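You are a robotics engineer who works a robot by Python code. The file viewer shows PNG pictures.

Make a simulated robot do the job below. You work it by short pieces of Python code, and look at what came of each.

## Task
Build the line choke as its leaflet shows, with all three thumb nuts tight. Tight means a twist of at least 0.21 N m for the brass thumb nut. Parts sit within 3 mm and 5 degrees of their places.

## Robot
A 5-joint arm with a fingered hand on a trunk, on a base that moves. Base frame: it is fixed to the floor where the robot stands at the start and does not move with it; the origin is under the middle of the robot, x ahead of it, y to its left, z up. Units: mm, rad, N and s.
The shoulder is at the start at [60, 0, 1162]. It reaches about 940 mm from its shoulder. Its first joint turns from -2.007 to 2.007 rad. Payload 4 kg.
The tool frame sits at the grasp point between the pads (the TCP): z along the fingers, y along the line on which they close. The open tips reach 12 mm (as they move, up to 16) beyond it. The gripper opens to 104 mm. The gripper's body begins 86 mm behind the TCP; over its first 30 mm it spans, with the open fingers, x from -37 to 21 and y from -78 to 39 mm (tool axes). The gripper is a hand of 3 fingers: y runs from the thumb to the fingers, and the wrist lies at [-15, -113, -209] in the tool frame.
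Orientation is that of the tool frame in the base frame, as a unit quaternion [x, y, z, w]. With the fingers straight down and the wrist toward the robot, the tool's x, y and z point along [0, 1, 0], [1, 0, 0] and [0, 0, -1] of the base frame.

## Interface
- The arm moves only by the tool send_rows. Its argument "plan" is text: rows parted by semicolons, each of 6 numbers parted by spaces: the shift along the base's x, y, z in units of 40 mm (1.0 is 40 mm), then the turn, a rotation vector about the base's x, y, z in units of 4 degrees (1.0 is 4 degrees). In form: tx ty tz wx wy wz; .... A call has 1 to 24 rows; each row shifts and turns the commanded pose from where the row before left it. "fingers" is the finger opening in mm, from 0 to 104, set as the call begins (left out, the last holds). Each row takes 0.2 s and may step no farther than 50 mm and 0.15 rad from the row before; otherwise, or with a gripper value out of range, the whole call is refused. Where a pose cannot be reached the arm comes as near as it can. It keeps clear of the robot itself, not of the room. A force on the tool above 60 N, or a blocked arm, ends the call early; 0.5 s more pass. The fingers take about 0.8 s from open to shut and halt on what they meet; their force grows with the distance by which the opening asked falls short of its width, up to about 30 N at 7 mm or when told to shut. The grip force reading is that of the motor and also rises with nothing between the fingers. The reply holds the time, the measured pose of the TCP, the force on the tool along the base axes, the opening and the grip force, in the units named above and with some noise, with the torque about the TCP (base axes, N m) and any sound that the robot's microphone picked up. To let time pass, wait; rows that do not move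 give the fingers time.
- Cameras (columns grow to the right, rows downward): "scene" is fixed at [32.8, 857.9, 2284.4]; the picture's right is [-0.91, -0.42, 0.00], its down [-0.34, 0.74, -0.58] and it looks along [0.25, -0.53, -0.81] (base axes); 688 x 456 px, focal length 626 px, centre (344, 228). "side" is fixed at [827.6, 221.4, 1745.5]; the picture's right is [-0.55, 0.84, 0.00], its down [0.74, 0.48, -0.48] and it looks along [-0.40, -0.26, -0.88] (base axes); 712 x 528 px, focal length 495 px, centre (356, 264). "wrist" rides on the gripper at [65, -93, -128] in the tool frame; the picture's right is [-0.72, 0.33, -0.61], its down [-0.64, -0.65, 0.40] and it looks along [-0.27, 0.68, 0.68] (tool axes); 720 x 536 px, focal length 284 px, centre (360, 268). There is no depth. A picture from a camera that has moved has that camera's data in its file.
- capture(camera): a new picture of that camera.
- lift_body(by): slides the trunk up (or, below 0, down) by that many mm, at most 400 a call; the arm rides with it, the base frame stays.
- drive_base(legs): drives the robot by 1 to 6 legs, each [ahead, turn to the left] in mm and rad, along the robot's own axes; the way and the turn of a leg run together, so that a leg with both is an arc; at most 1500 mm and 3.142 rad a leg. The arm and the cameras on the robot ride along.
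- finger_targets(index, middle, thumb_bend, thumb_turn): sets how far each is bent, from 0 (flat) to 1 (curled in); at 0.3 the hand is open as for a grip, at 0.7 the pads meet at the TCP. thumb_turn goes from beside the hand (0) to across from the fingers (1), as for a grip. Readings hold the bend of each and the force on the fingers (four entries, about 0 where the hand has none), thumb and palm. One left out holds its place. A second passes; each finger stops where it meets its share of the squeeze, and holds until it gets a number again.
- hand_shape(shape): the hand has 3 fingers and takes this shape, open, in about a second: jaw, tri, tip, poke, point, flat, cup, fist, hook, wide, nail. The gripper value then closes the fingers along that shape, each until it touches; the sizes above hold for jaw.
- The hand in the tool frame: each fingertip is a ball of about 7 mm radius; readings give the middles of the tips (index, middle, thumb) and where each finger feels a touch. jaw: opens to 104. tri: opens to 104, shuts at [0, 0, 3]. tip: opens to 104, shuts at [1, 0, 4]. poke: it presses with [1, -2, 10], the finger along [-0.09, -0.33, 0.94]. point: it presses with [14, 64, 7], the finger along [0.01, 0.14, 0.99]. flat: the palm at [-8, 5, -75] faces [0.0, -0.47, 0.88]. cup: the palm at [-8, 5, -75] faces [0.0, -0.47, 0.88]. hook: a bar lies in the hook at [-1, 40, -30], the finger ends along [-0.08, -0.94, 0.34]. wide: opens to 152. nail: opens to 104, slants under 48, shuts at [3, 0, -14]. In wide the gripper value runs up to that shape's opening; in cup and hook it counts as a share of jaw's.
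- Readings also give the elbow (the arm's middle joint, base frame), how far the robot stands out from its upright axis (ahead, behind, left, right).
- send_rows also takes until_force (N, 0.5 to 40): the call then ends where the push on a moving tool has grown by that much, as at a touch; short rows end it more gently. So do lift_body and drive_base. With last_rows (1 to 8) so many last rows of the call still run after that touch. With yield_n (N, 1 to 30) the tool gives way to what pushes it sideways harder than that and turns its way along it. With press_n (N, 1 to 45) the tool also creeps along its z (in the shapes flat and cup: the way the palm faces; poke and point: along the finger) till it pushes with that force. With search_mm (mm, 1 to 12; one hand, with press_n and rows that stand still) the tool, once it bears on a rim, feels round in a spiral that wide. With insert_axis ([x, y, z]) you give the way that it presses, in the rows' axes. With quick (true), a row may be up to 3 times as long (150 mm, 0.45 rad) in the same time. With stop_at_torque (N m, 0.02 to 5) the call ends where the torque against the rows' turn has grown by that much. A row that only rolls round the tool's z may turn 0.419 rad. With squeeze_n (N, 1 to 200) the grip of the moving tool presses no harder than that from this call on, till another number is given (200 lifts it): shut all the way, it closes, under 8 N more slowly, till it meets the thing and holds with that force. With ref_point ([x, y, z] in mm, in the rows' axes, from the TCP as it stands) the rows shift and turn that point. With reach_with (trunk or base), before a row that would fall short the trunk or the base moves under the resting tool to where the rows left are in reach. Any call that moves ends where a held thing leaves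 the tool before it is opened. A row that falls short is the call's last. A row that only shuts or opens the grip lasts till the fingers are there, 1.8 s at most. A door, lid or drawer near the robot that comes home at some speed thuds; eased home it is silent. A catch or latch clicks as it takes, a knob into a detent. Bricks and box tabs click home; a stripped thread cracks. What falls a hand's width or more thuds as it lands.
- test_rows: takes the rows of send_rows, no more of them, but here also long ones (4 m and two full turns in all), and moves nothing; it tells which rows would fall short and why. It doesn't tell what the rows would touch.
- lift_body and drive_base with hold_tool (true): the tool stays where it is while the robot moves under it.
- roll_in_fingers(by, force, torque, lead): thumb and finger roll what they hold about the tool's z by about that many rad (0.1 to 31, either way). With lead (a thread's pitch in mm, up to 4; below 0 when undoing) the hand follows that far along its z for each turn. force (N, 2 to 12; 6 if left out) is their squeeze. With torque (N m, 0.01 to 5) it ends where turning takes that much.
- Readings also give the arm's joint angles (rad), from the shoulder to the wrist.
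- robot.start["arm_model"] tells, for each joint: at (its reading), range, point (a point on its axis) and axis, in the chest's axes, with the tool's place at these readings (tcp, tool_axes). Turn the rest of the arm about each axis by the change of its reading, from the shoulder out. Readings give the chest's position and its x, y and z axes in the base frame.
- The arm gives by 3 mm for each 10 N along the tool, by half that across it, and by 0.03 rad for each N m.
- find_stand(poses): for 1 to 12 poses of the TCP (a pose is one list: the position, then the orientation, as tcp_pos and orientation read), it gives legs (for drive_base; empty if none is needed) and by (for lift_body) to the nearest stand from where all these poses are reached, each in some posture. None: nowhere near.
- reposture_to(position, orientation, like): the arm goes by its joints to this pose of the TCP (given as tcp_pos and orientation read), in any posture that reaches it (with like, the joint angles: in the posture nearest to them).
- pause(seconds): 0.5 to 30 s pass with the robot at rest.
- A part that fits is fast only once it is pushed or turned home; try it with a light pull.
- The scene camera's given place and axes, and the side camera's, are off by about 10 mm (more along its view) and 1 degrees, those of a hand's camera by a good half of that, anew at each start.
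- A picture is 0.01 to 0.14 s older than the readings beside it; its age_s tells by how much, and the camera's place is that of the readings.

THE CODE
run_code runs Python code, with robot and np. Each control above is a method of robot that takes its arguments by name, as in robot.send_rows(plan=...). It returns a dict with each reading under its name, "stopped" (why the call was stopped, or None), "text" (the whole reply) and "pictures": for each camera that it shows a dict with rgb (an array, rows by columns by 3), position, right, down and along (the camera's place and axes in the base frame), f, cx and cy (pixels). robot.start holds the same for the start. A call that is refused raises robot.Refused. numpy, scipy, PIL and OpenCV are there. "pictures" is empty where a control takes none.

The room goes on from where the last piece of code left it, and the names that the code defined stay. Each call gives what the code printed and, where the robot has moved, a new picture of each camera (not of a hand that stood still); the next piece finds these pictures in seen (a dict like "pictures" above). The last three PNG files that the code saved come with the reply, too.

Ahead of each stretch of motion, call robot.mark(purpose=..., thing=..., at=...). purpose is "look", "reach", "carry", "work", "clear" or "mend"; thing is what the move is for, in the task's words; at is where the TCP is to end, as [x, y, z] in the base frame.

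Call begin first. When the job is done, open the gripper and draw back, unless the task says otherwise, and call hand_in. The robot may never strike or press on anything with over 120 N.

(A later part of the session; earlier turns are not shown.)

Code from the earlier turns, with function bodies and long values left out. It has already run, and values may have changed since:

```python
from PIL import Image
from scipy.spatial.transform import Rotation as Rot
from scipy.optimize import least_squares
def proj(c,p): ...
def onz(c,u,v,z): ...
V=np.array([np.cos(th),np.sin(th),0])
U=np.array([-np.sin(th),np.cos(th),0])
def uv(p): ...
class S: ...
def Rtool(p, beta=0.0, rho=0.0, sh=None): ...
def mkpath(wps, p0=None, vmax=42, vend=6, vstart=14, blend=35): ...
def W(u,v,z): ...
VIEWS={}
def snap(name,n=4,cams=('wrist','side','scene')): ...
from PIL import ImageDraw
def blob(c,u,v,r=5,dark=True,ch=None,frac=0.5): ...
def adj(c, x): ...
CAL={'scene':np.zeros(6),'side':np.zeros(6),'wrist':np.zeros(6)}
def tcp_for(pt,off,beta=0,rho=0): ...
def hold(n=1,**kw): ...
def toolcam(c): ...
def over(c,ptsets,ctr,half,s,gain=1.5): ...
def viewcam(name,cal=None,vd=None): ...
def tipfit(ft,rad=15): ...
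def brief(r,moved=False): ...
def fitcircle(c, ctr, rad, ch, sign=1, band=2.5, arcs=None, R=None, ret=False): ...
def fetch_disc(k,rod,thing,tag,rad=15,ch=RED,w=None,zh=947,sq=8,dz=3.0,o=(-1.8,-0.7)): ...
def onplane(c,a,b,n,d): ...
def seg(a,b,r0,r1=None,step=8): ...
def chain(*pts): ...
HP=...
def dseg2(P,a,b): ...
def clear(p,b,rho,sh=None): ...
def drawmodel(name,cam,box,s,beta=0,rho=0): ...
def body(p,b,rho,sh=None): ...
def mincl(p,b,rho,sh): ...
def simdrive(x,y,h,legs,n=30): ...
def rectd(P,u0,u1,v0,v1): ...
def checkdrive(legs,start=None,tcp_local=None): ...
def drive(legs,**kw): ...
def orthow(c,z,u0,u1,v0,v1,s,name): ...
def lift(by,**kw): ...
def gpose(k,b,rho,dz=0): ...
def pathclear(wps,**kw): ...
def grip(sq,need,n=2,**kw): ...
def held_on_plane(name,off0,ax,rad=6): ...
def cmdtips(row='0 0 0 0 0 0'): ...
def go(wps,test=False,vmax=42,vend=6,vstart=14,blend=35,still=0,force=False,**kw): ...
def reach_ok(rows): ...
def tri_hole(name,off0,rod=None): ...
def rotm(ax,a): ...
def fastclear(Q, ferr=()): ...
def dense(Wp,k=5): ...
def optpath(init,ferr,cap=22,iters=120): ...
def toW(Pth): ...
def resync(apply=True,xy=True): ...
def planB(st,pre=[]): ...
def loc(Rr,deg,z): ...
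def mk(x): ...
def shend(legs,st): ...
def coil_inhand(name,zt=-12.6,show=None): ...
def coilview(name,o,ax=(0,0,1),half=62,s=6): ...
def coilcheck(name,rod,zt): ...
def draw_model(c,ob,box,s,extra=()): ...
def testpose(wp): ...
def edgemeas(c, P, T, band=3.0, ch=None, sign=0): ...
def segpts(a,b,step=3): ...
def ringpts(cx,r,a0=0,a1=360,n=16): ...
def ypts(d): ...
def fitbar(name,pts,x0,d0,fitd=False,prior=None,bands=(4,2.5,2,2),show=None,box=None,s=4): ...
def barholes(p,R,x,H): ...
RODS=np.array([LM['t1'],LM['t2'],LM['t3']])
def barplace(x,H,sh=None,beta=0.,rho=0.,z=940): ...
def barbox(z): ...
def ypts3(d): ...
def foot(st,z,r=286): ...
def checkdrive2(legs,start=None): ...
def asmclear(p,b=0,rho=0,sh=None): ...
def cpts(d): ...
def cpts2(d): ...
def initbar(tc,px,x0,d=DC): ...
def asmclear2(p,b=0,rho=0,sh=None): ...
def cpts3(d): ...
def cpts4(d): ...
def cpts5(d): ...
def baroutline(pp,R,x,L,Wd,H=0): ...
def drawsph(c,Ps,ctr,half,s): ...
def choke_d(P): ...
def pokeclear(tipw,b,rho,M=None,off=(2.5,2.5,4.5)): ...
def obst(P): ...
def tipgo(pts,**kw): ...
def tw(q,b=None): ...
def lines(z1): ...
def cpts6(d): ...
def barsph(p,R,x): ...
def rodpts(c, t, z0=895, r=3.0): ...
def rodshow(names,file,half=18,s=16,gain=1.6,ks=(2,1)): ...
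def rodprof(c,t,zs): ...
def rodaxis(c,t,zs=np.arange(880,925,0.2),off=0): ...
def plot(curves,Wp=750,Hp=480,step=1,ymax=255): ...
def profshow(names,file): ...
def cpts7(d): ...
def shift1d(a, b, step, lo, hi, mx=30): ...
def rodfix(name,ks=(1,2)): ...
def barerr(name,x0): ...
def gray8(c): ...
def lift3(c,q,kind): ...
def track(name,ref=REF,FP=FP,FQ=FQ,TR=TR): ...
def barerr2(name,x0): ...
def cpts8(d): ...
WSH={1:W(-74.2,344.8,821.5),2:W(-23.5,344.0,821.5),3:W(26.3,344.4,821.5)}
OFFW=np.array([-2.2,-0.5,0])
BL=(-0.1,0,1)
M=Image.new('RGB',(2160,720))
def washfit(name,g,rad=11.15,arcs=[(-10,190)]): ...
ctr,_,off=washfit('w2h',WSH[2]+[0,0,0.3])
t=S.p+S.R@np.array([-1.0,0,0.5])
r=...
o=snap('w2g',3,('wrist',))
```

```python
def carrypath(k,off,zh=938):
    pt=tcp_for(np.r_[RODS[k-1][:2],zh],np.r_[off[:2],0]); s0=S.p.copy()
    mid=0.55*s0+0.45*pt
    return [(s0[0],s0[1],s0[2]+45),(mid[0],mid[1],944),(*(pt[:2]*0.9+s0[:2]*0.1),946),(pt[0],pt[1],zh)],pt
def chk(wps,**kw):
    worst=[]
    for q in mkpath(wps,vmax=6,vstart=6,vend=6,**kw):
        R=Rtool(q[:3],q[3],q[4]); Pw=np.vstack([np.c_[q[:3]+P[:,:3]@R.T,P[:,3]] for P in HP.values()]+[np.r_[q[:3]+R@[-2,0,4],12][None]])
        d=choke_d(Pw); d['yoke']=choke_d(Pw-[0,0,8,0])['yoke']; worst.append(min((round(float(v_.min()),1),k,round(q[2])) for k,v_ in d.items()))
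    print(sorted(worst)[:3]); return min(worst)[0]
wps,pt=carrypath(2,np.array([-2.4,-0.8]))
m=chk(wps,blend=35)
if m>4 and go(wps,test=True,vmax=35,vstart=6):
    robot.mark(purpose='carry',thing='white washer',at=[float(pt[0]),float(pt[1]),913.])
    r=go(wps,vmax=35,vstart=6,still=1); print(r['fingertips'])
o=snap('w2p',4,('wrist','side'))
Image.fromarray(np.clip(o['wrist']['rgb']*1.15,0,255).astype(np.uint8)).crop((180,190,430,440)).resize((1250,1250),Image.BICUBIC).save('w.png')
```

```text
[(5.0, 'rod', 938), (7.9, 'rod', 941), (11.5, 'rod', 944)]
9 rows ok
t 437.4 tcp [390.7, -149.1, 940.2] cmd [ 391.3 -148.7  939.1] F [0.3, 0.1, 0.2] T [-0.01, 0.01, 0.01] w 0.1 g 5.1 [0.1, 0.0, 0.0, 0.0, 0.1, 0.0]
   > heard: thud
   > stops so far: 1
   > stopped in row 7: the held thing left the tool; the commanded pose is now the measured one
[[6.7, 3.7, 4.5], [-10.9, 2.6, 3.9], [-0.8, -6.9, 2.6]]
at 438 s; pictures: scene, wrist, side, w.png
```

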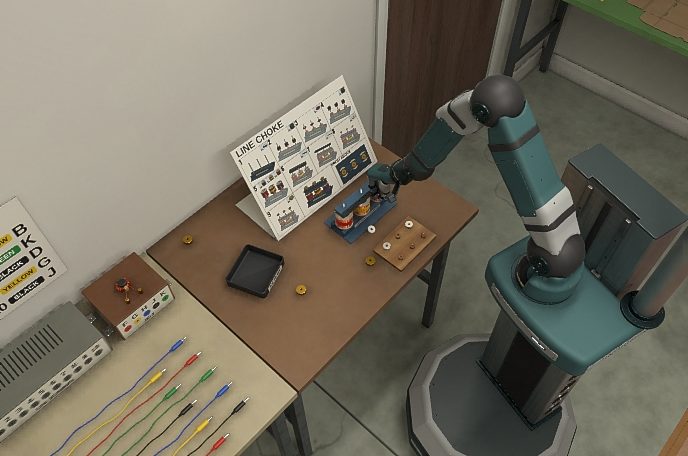

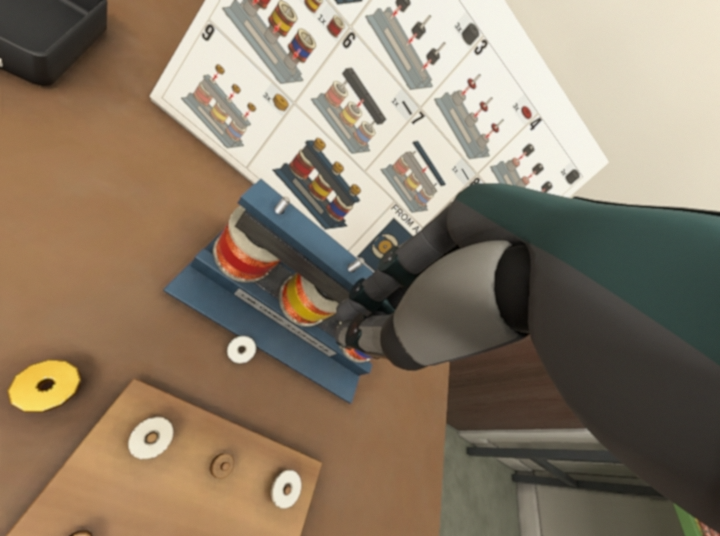

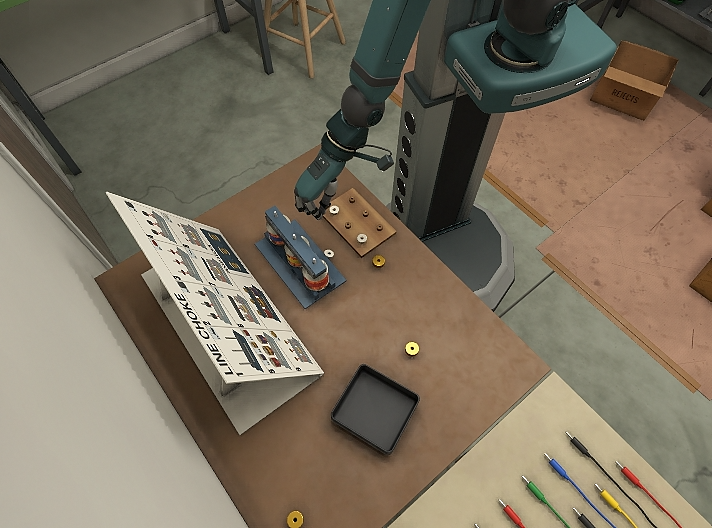

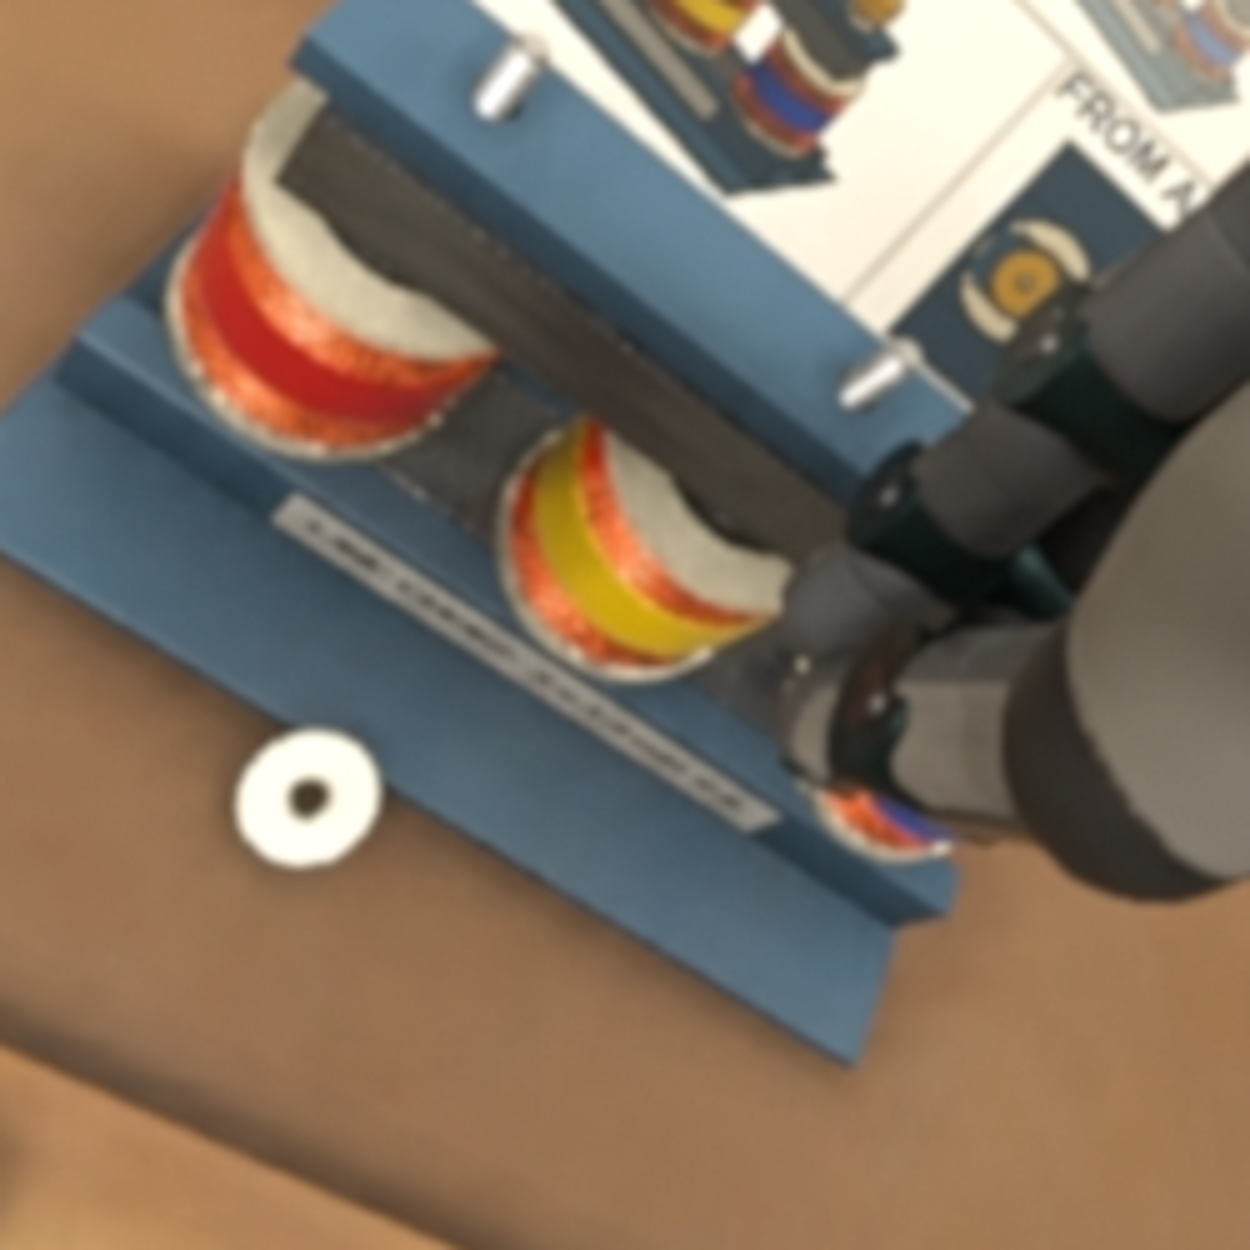

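```python
resync(); o=VIEWS['w2p']; o['cmd']=(S.p.copy(),S.R.copy()); o.pop('prior',None)
cw,pp,Rr=viewcam('w2p'); cs=adj(o['side'],CAL['side']); print(uv(pp),uv(S.p))
b1_=blob(cw,180+309/5,190+797/5,r=4,dark=True); b2_=blob(cs,329,254,r=2.0,dark=True); print(b1_,b2_)
def circfit3(cams,ctr,tilt,rad=11.15):
    x=np.r_[ctr,tilt]
    a=np.radians(np.arange(0,360,6.))
    def pts(x,r=rad):
        R=Rot.from_rotvec(U*x[3]+V*x[4]).as_matrix(); D=(np.cos(a)[:,None]*U+np.sin(a)[:,None]*V)@R.T; T=(-np.sin(a)[:,None]*U+np.cos(a)[:,None]*V)@R.T
        return x[:3]+r*D,T
    for band in (3,2,1.5):
        ms=[edgemeas(c,*pts(x),band=band) for c in cams]
        f=lambda y:np.concatenate([((proj(c,pts(y)[0])-q)*n).sum(1)/0.2 for c,(q,n,st) in zip(cams,ms)]+[(y[3:]-tilt)/0.2])
        s_=least_squares(f,x,loss='cauchy'); x=s_.x
    return x,pts(x)[0]
g=onz(cw,*b1_,805.5); print(uv(g), uv(onz(cs,*b2_,805.5)))
x,P=circfit3([cw,cs],g,np.array([-0.2 if (np.cross(U,V)[2]<0) else 0.2,0])); print(uv(x[:3]),np.degrees(x[3:]),np.cross(U,V), 'z range',P[:,2].min(),P[:,2].max(),'v',(P@V).min(),(P@V).max())
L_=[np.array([W(u,v+0.025*(u+20),z) for u in np.linspace(-40,78,50)]) for v,z in ((429,804),(456.5,804),(456.5,823))]
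M=Image.new('RGB',(1800,900)); M.paste(over(cw,[P]+L_,W(15,440,810),75,6,1.4),(0,0)); M.paste(over(cs,[P]+L_,W(15,440,810),30,15,1.4),(900,0)); M.save('wash.png')
```

```text
cmd offset [ 0.8  -1.09  0.24]
[-20.44 419.29 939.48] [-20.55 419.19 939.33]
(241.7655215777409, 349.6202641164699) (329.4155253620373, 253.36970202118917)
[  3.66 419.89 805.5 ] [  4.09 419.   805.5 ]
[  3.71 419.72 806.22] [-23.78  -0.95] [ 0.  0. -1.] z range 801.7211575226539 810.7124786409073 v 409.5209807718478 429.9278520810774
at 438 s; pictures: scene, wrist, side, wash.png
```

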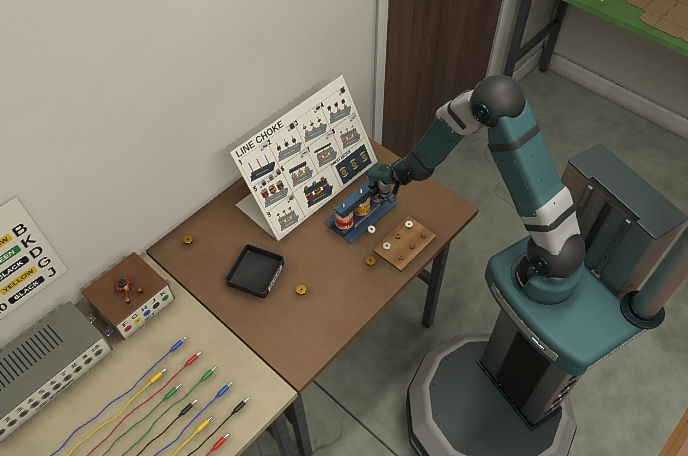

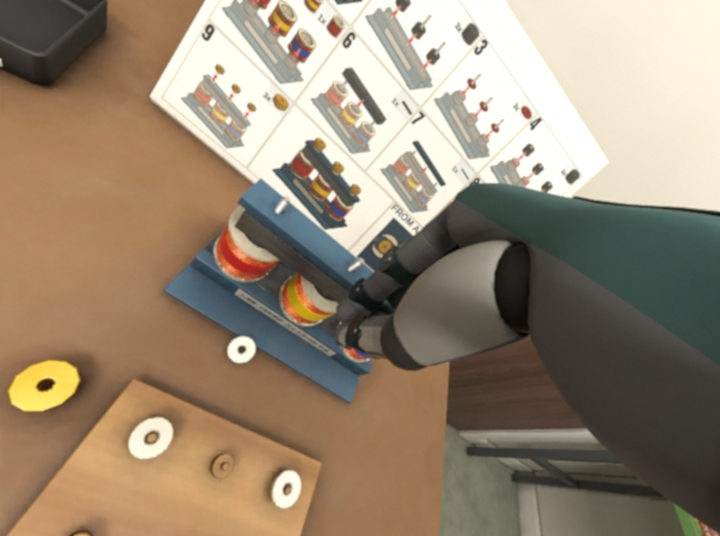

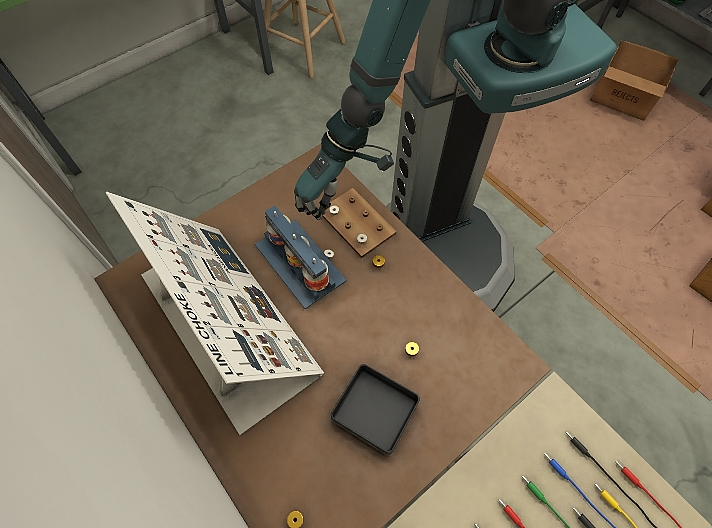

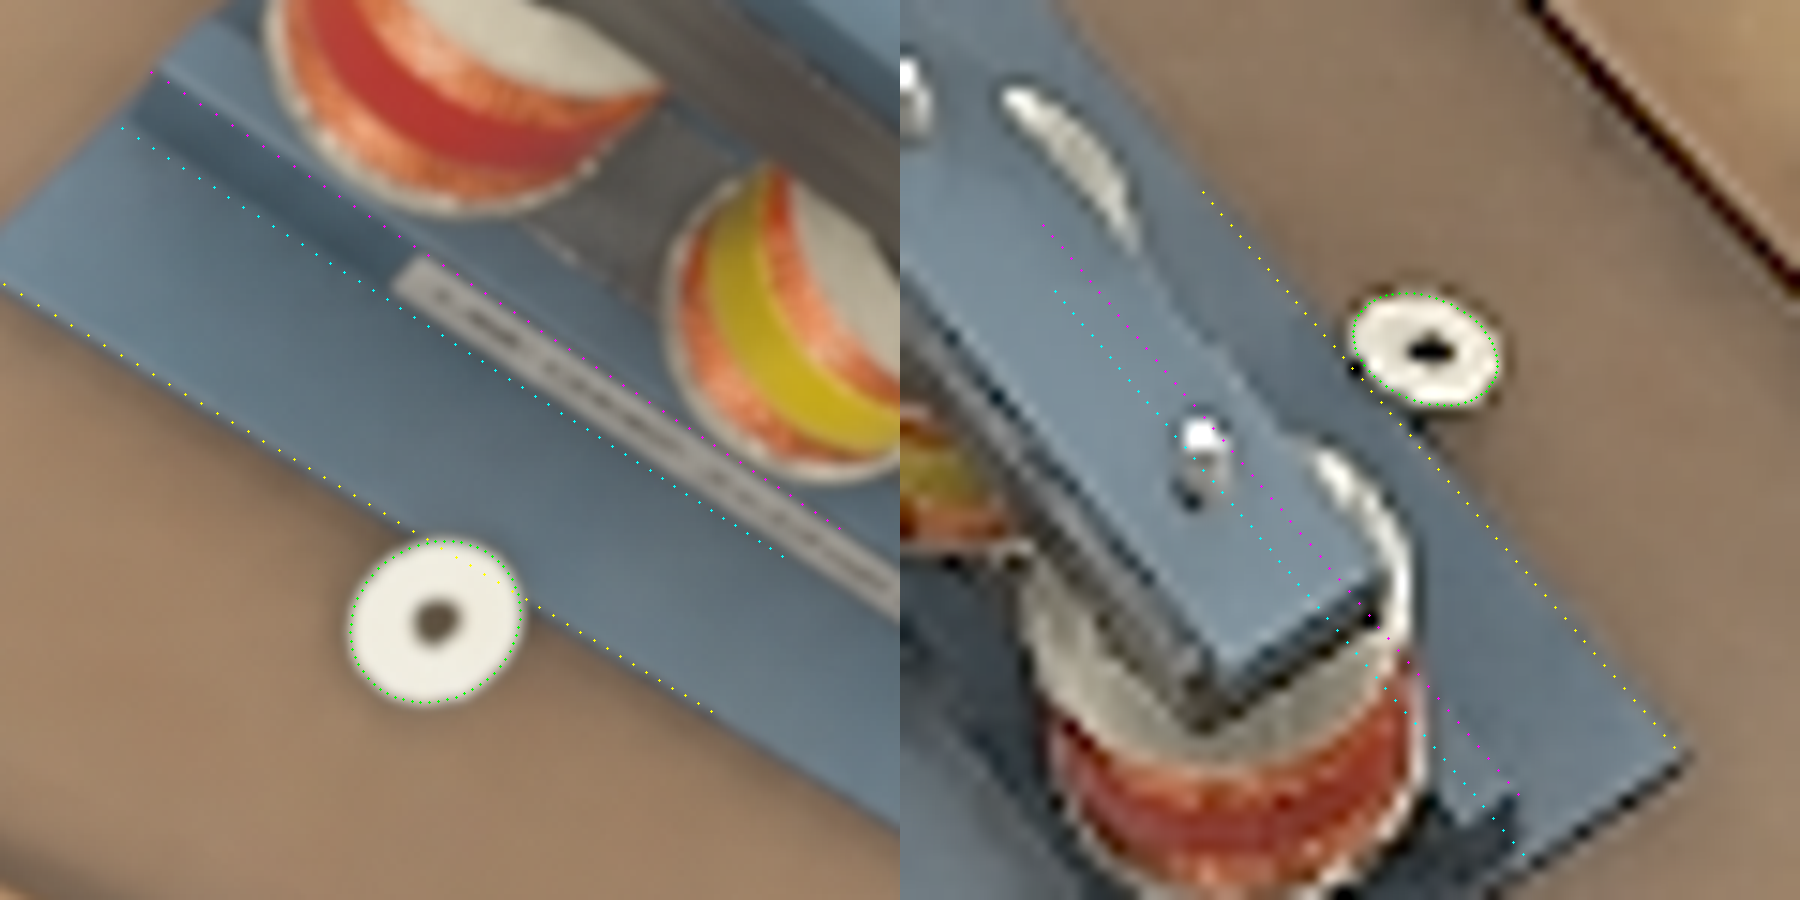

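```python
ims=[]
for n in ('nb4','nb7'):
    tc=toolcam(VIEWS[n]['wrist']); box=(310,315,430,435); s=8
    im=Image.fromarray(np.clip(255*(np.clip(np.asarray(tc['rgb'],float),0,255)/255)**(1/1.8),0,255).astype(np.uint8)).crop(box).resize((120*s,120*s),Image.BICUBIC); d=ImageDraw.Draw(im)
    for y in range(-60,-9,10):
        for z in range(-50,1,10):
            a,b=(proj(tc,[1.5,y,z])-box[:2])*s; d.ellipse([a-2,b-2,a+2,b+2],fill=(0,255,0)); d.text((a+3,b),f'{y},{z}',fill=(255,255,0))
    tp=np.array(VIEWS[n]['r']['fingertips'][2]); a,b=(proj(tc,tp)-box[:2])*s; d.ellipse([a-4,b-4,a+4,b+4],fill=(255,0,0))
    dv=tp-np.asarray(tc['position']); dv/=np.linalg.norm(dv); e1=np.cross(dv,[0,0,1]); e1/=np.linalg.norm(e1); e2=np.cross(dv,e1)
    for an in np.linspace(0,6.28,40):
        a,b=(proj(tc,tp+7*(np.cos(an)*e1+np.sin(an)*e2))-box[:2])*s; d.ellipse([a-1,b-1,a+1,b+1],fill=(255,0,0))
    ims.append(im)
M=Image.new('RGB',(1920,960)); M.paste(ims[0],(0,0)); M.paste(ims[1],(960,0)); M.save('fing.png')
ims=[]
for n,cam in (('nb7','side'),('nb12','side')):
    cs_=adj(VIEWS[n]['side'],CAL['side']); c_,pp_,R_=viewcam(n)
    G=np.array([pp_+R_@[1.5,y,z] for y in range(-50,51,10) for z in range(-50,1,10)])
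    ims.append(over(cs_,[G,pp_+np.array(VIEWS[n]['r']['fingertips'])@R_.T],pp_+[0,0,20],34,14,1.6))
M=Image.new('RGB',(1904,952)); M.paste(ims[0],(0,0)); M.paste(ims[1],(952,0)); M.save('fing2.png')
```

```text
Traceback (most recent call last):
  File "code214", line 16, in <module>
    cs_=adj(VIEWS[n]['side'],CAL['side']); c_,pp_,R_=viewcam(n)
            ~~~~~~~~^^^^^^^^
KeyError: 'side'
at 438 s; pictures: fing.png
```

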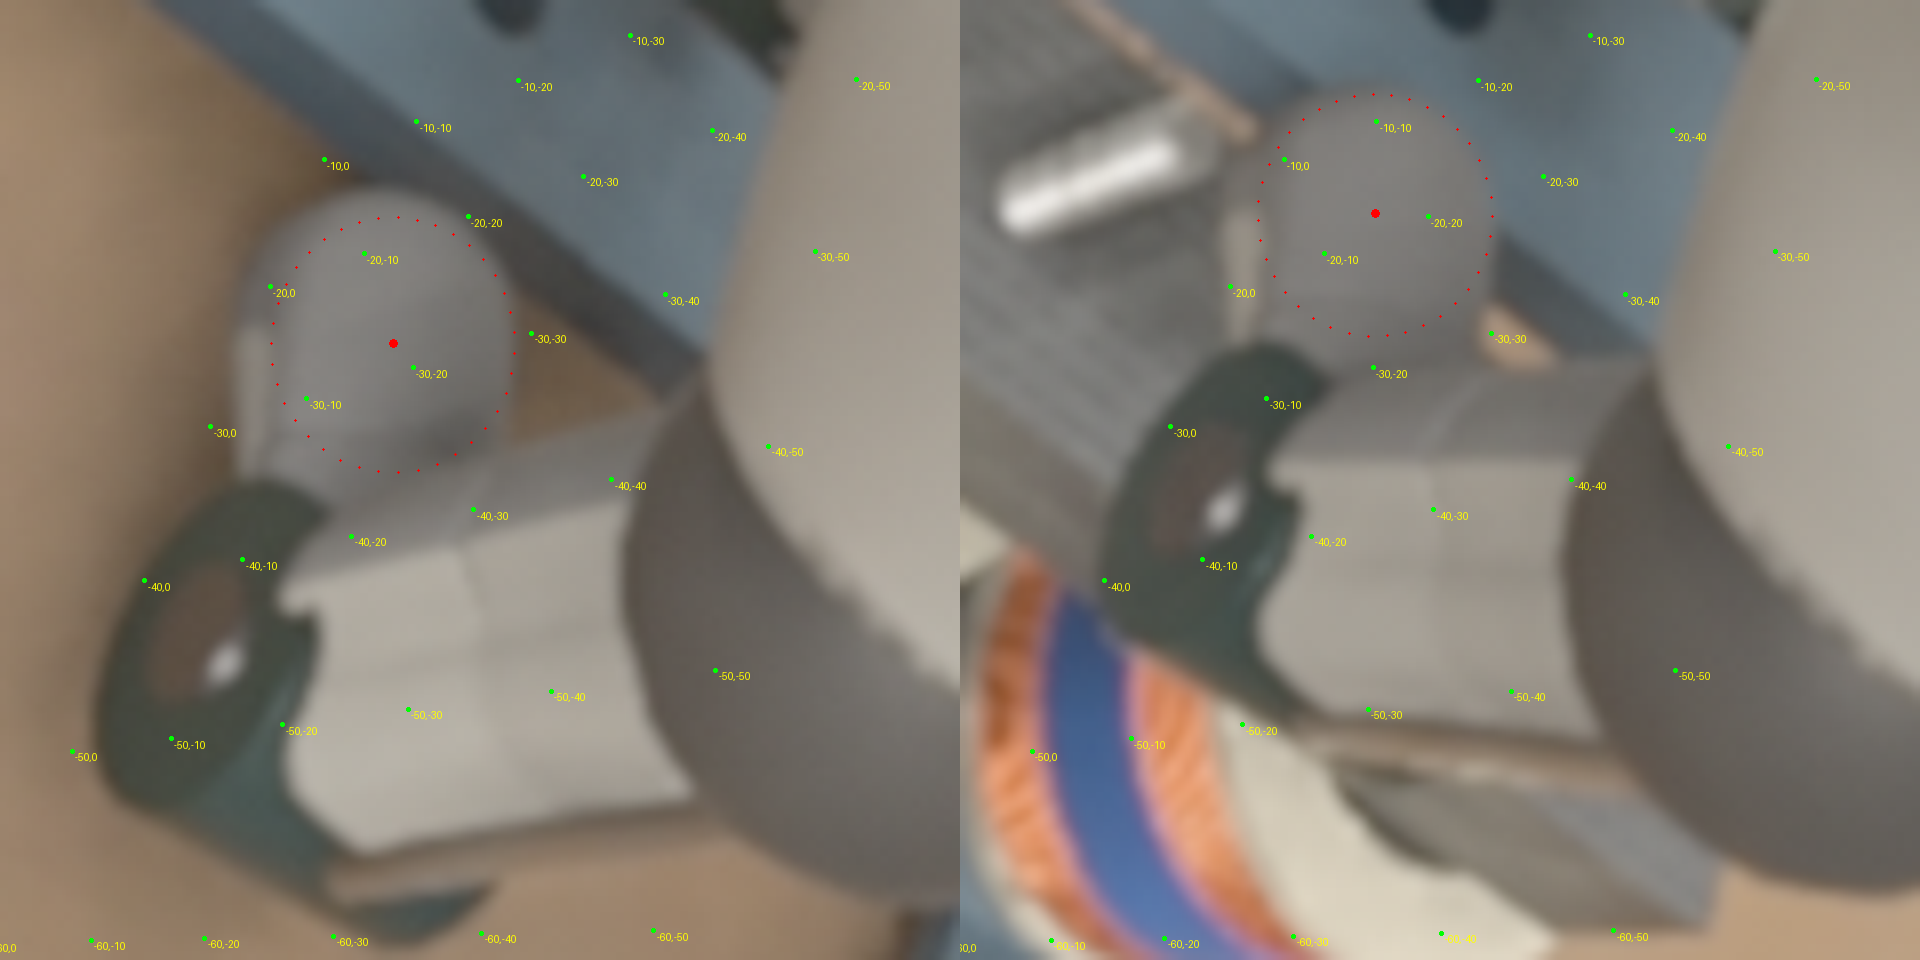

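```python
for n in ('m1','m2','m3','m4','m5','m6','m7','p9'):
    r_=VIEWS[n]['r']; print(n, r_['time_s'], r_['shape'], uv(r_['tcp_pos']).round(1), 'touch',r_.get('touch'),'tips', r_['fingertips'], 'w',r_['width'], r_['finger forces'], r_['ft_force'])
ims=[]
for n in ('g5','m5','m7','p9','w2g'):
    im=Image.fromarray(np.clip(255*(np.clip(VIEWS[n]['wrist']['rgb'],0,255)/255)**(1/1.4),0,255).astype(np.uint8)).crop((310,270,410,370)).resize((600,600),Image.BICUBIC); ImageDraw.Draw(im).text((5,5),n,fill=(255,255,0)); ims.append(im)
M=Image.new('RGB',(1800,1200))
for i,im in enumerate(ims): M.paste(im,((i%3)*600,(i//3)*600))
M.save('old.png')
```

```text
m1 91.0 jaw [-71.9 295.8 843.6] touch None tips [[5.5, 5.8, 4.2], [-11.0, 10.9, 3.9], [-0.6, -11.6, 2.5]] w 4.2 [0.1, 0.1, 0.0, 0.0, 0.0, 0.0] [-0.6, -0.3, 0.8]
m2 92.2 jaw [-95.  297.  846.4] touch None tips [[6.2, 29.7, 4.0], [-10.5, 30.0, 4.3], [-0.1, -31.3, 3.9]] w 45.0 [0.0, 0.0, 0.0, 0.0, 0.1, 0.1] [-0.1, -0.5, 0.0]
m3 94.8 nail [-95.  296.9 846.4] touch None tips [[1.2, 27.9, -13.0], [-9.2, -3.5, -47.4], [0.8, -29.5, -15.4]] w 41.7 [0.1, 0.1, 0.1, 0.0, 0.1, 0.0] [-0.6, -0.1, -0.6]
m4 97.0 nail [-101.6  292.1  804.4] touch None tips [[1.2, 27.9, -13.0], [-9.2, -3.5, -47.4], [0.8, -29.5, -15.4]] w 41.8 [0.0, 0.0, 0.1, 0.1, 0.1, 0.0] [0.3, 0.2, 0.8]
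m5 98.2 nail [-100.3  290.3  804.2] touch [None, None, [-2.0, -26.4, -7.5]] tips [[1.2, 27.9, -13.0], [-9.2, -3.5, -47.4], [0.8, -29.5, -15.4]] w 41.5 [0.0, 0.1, 0.1, 0.0, 2.4, 0.0] [-0.3, 0.0, 2.2]
m6 101.5 nail [-100.5  290.7  804.6] touch [[5.4, 13.2, -8.2], None, [3.1, -16.4, -8.8]] tips [[2.1, 16.5, -14.5], [-8.4, -2.4, -55.5], [2.2, -21.3, -14.6]] w 24.1 [4.6, 0.0, 0.1, 0.0, 5.2, 0.0] [0.1, 0.6, 3.4]
m7 103.0 nail [-102.   291.6  834.1] touch [[4.1, 12.7, -7.0], None, [2.9, -16.5, -7.7]] tips [[2.1, 16.5, -14.5], [-8.1, -2.4, -53.8], [2.2, -21.3, -14.6]] w 23.2 [2.9, 0.1, 0.0, 0.0, 2.9, 0.0] [-0.2, -0.6, 0.8]
p9 105.6 nail [-96.6 480.1 935.5] touch [[2.5, 12.8, -7.0], None, [2.7, -15.8, -7.9]] tips [[2.1, 16.5, -14.5], [-8.1, -2.4, -53.8], [2.2, -21.3, -14.6]] w 22.9 [2.5, 0.1, 0.0, 0.0, 2.5, 0.0] [0.6, -0.3, -0.2]
at 438 s; pictures: old.png
```

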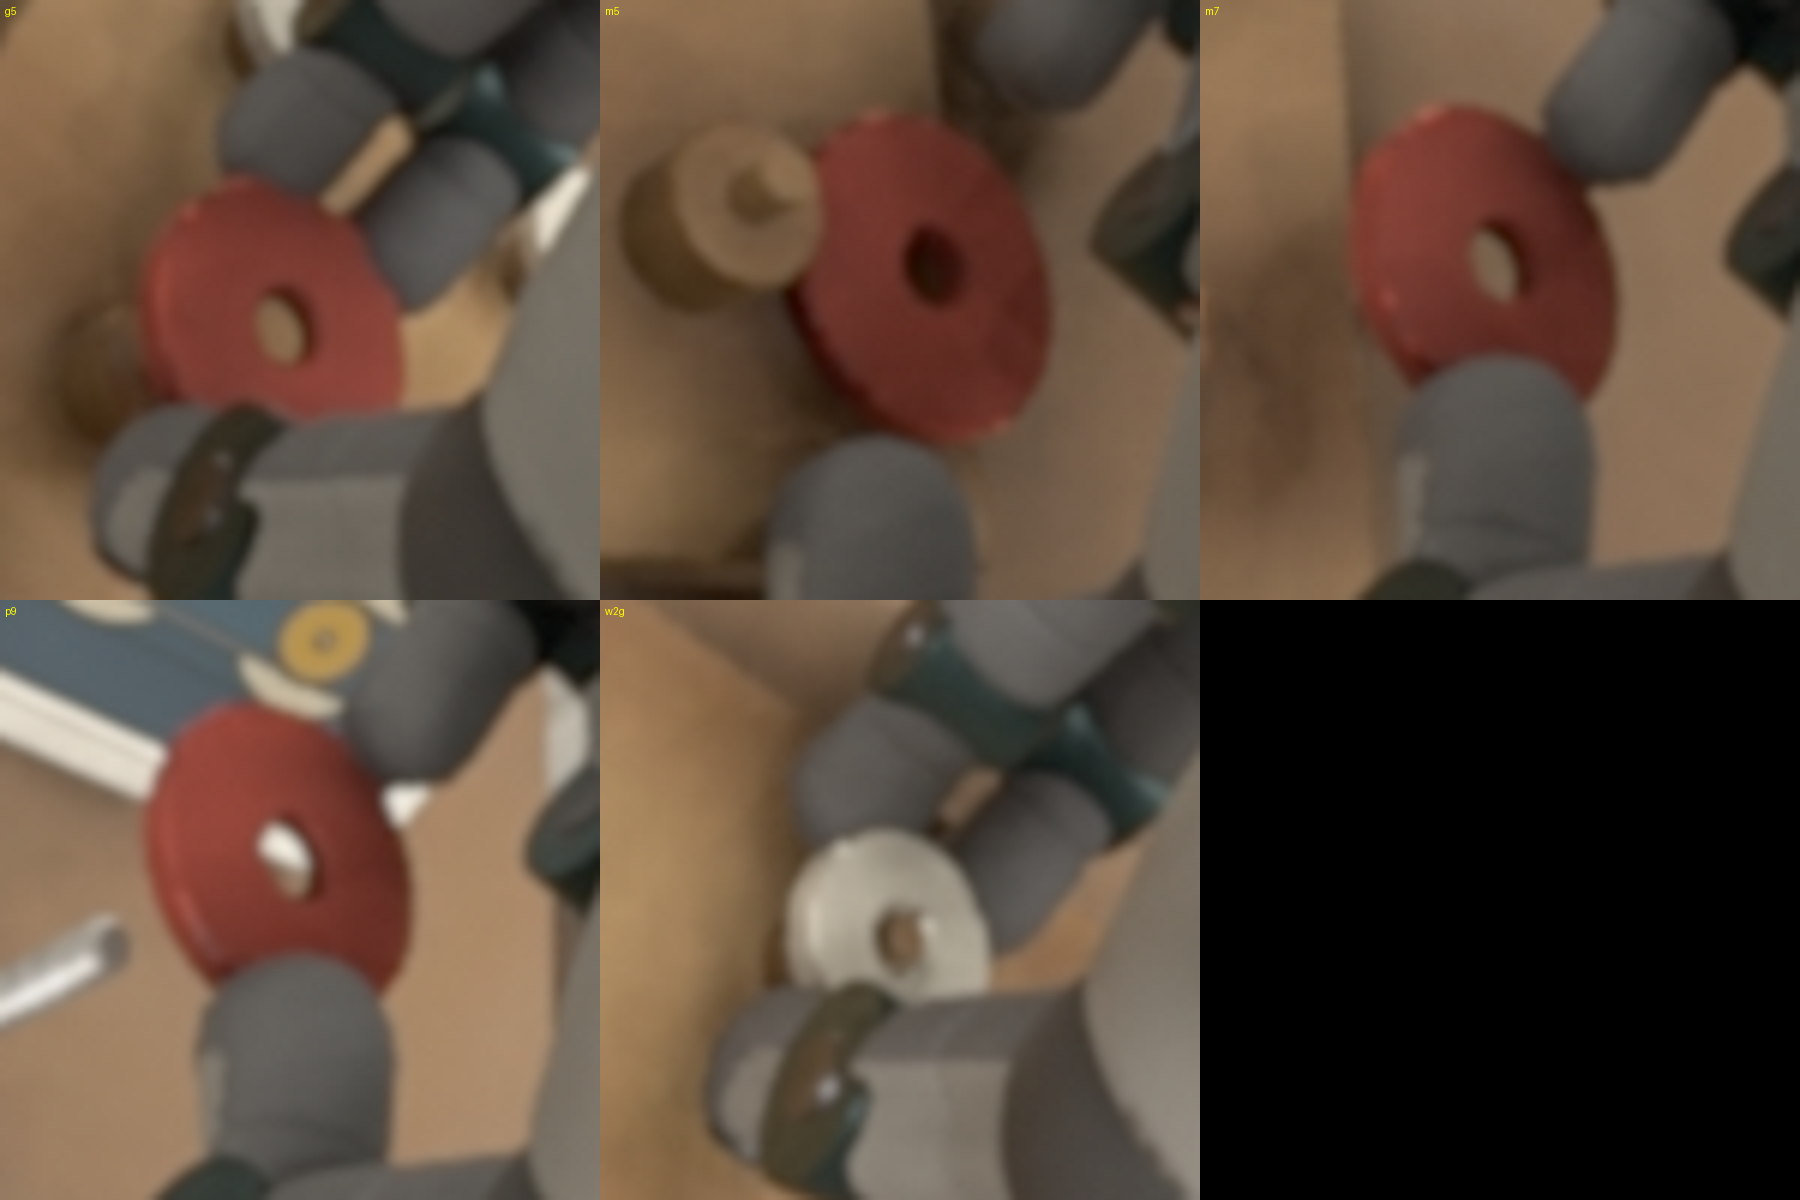

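```python
def nailmodel(w):
    d=(w-40)/2
    idx=[(2,27+d,-14,7),(4.5,38+0.9*d,-24+0.1*d,8),(8,43+0.55*d,-45-0.15*d,9),(10,24,-82,13)]
    th=[(1.5,-28.3-d,-15.5,8),(1.5,-51-d,-24,10),(2,-52-0.5*d,-55,11),(0,-48,-90,16)]
    f=lambda C:np.vstack([seg(np.array(a[:3],float),np.array(b[:3],float),a[3],b[3],step=4) for a,b in zip(C[:-1],C[1:])])
    return {'idx':f(idx),'th':f(th),'palm':HP['palm'],'roll':HP['roll'],'cam':HP['cam']}
def obst2(Pw):
    d=choke_d(Pw); d['rail']=choke_d(Pw+[0,0,6.5,0])['rail']; d['yoke']=choke_d(Pw-[0,0,8,0])['yoke']
    u,v_,z,rr=Pw[:,:3]@U,Pw[:,:3]@V,Pw[:,2],Pw[:,3]
    d['board']=np.sqrt(np.maximum(0,np.maximum(-100-u,u-55))**2+np.maximum(0,np.maximum(262-v_,v_-372))**2+np.maximum(0,z-811)**2)-rr
    for k in (1,3): tu=uv(WSH[k]); d['w%d'%k]=np.hypot(np.maximum(0,np.hypot(u-tu[0],v_-tu[1])-11.2),np.maximum(0,z-822))-rr
    tu=uv(WSH[2]); d['peg']=np.hypot(np.maximum(0,np.hypot(u-tu[0],v_-tu[1])-7),np.maximum(0,z-822))-rr
    return d
def chkn(wps,w,**kw):
    worst={}
    for q in mkpath(wps,vmax=4,vstart=4,vend=4,**kw):
        R=Rtool(q[:3],q[3],q[4])
        for n,P in nailmodel(w).items():
            for k,v_ in obst2(np.c_[q[:3]+P[:,:3]@R.T,P[:,3]]).items(): worst[n+'-'+k]=min(worst.get(n+'-'+k,(99,0)),(round(float(v_.min()),1),round(q[2])))
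    out=sorted((v_,k) for k,v_ in worst.items()); print(out[:5]); return out[0][0][0]
bw=np.radians(-9); WF=W(3.7,420.6,804.7); OFFN=np.array([3,0.0,-7.5])
pf=tcp_for(WF,OFFN,bw,0); print(uv(pf))
wps=[(*(pf[:2]-V[:2]*12),900,bw,0),(*(pf[:2]-V[:2]*8),835,bw,0),(pf[0],pf[1],pf[2]+12,bw,0)]
chkn(wps,24,blend=20); chkn(wps+[(*pf,bw,0)],24,blend=20)
for px_ in [(131,380),(321,463)]: print(uv(onz(cw,*px_,811)).round())
if go(wps,test=True,blend=20,vmax=25):
    robot.mark(purpose='mend',thing='white washer',at=[float(x) for x in pf])
    r=robot.hand_shape(shape='nail'); brief(r)
    wps=[(*(S.p[:2]-V[:2]*14+U[:2]*8),938,bw*0.4,0),(*(pf[:2]-V[:2]*16),920,bw,0)]+wps[1:]
    r=go(wps,blend=14,vmax=22,vstart=6,fingers=24,squeeze_n=5,still=1); print(r['fingertips'])
o=snap('wf1',4,('wrist','side'))
Image.fromarray(np.clip(o['wrist']['rgb']*1.15,0,255).astype(np.uint8)).crop((230,190,480,440)).resize((1000,1000),Image.BICUBIC).save('w.png')
```

```text
[  0.65 421.63 797.29]
[((2.8, 809), 'idx-yoke'), ((3.3, 809), 'idx-coil'), ((5.7, 809), 'th-board'), ((9.2, 809), 'idx-rail'), ((16.9, 809), 'th-w3')]
[((-5.2, 797), 'th-board'), ((1.6, 797), 'idx-rail'), ((2.8, 797), 'idx-yoke'), ((3.3, 797), 'idx-coil'), ((13.3, 797), 'th-w3')]
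[ 57. 367. 811.]
[-101.  369.  811.]
8 rows ok
t 438.4 tcp [392.2, -149.5, 939.8] cmd [ 392.1 -149.8  939.3] F [0.0, 0.0, 0.3] T [-0.05, 0.01, 0.0] w 96.1 g 0.1 [0.0, 0.0, 0.1, 0.0, 0.1, 0.0]
   > stops so far: 1
t 440.9 tcp [399.0, -128.5, 810.1] cmd [ 401.  -130.4  809.3] F [-0.3, 1.3, 0.1] T [-0.11, -0.04, 0.08] w 22.3 g 0.1 [0.1, 0.1, 0.0, 0.1, 0.0, 0.0]
   > stops so far: 1
[[2.7, 19.1, -12.5], [-9.0, -3.7, -46.0], [1.8, -19.9, -15.5]]
at 441 s; pictures: scene, wrist, side, w.png
```

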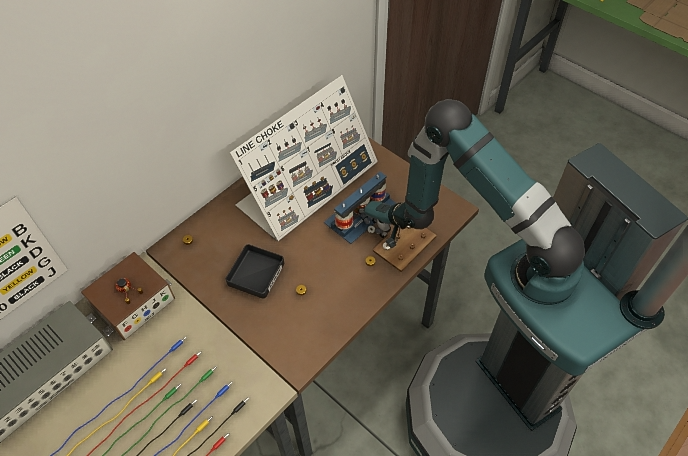

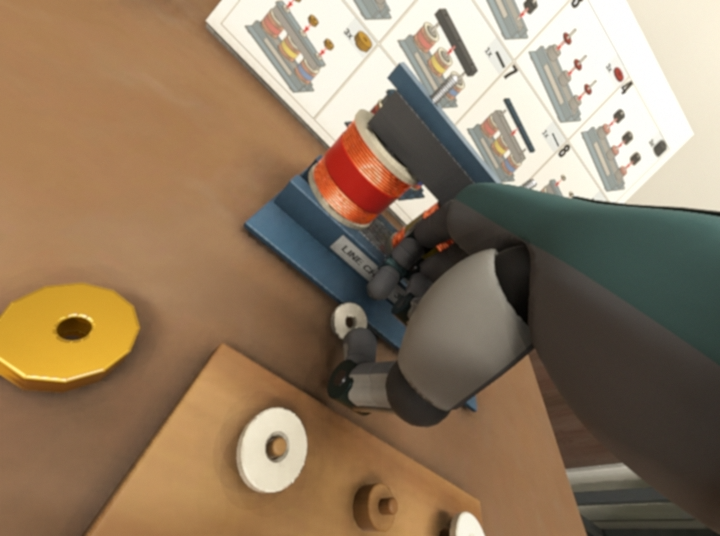

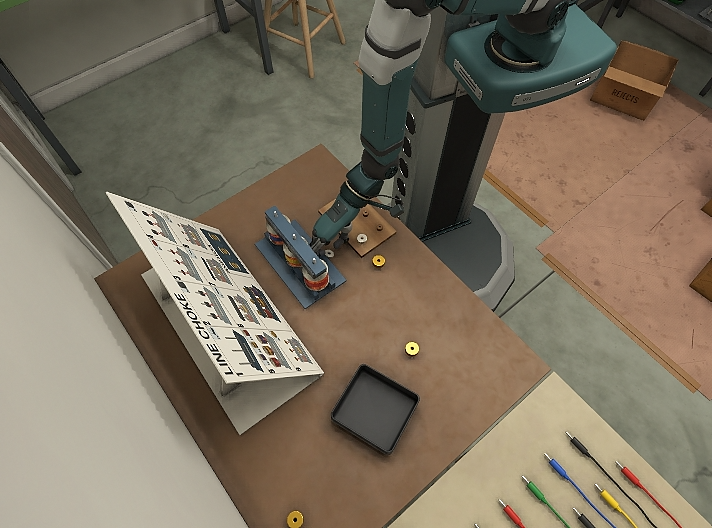

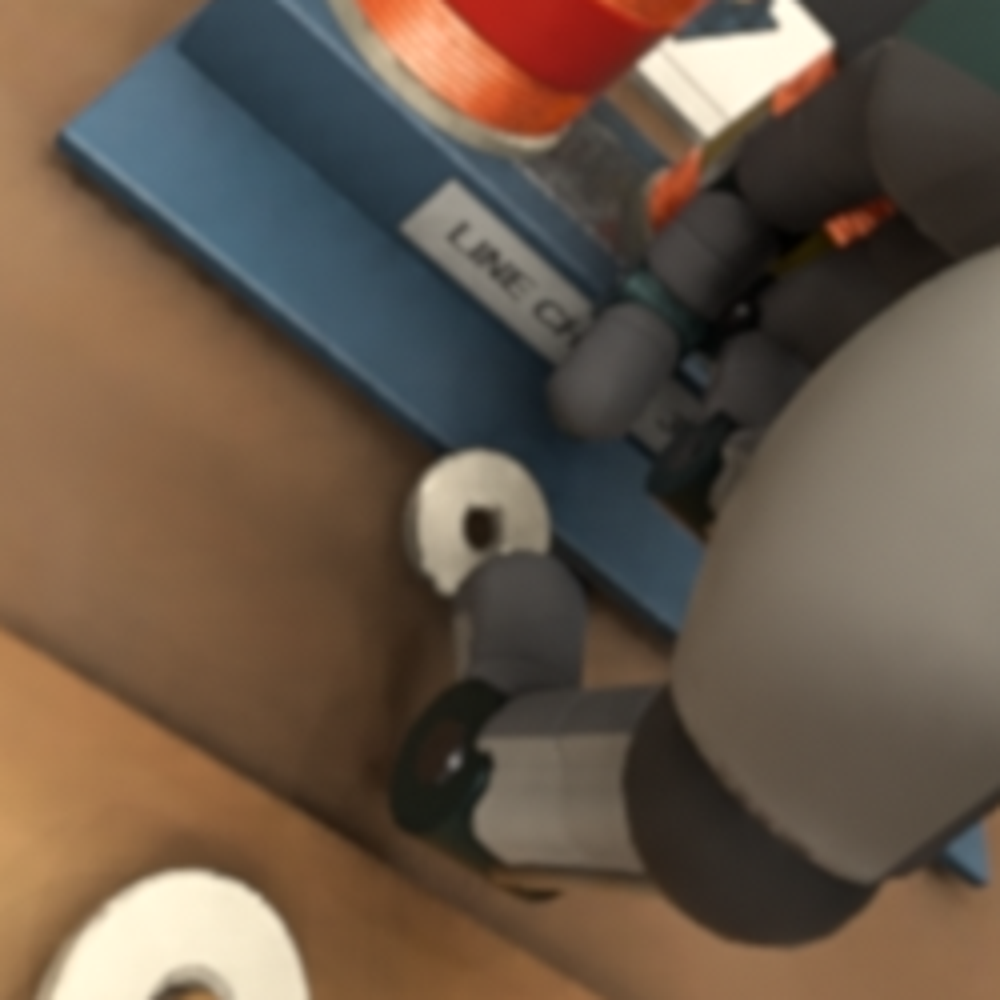

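```python
r=robot.pause(seconds=0.5); brief(r); print(r['text'][:420])
cw,pp,Rr=viewcam('wf1'); print(uv(pp),uv(S.p))
b1_=blob(cw,230+482/4,190+527/4,r=4,dark=True); g=onz(cw,*b1_,806.2); print(uv(g), (Rr.T@(g-pp)).round(1))
cs=adj(VIEWS['wf1']['side'],CAL['side']); cc_=adj(robot.capture(camera='scene')['pictures']['scene'],CAL['scene'])
P=np.vstack([pp+Pm[:,:3]@Rr.T for Pm in nailmodel(23).values()])
M=Image.new('RGB',(1800,900)); M.paste(over(cs,[P],pp+[0,0,40],45,10,1.5),(0,0)); M.paste(over(cc_,[P],pp+[0,0,40],36,12.5,1.5),(900,0)); M.save('wash.png')
```

```text
t 441.8 tcp [399.9, -128.4, 811.5] cmd [ 401.  -130.4  809.3] F [-0.4, 1.1, 1.3] T [-0.11, -0.09, 0.0] w 22.8 g 0.0 [0.0, 0.1, 0.1, 0.0, 0.0, 0.0]
   > mean force: [-3.85, 4.66, 3.98]
   > stops so far: 1
time_s: 441.8
tcp_pos: [399.9, -128.4, 811.5]
orientation: [0.817, 0.57, 0.047, 0.071]
ft_force: [-0.4, 1.1, 1.3]
mean force: [-3.85, 4.66, 3.98]
ft_torque: [-0.11, -0.09, 0.0]
width: 22.8
gripper_force: 0.0
shape: nail
bend: [0.71, 0.93, 0.5, 1.0]
finger forces: [0.0, 0.1, 0.1, 0.0, 0.0, 0.0]
fingertips: [[2.7, 19.1, -12.5], [-9.0, -3.7, -46.0], [1.8, -19.9, -15.5]]
joint angles: [1.344, 1.005, 0.0, 2.126, 0.0, -0.8
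[  1.31 419.62 809.62] [  0.65 421.63 809.29]
[  4.75 418.69 806.2 ] [ 3.4 -1.6  3.2]
at 442 s; pictures: scene, wrist, side, wash.png
```

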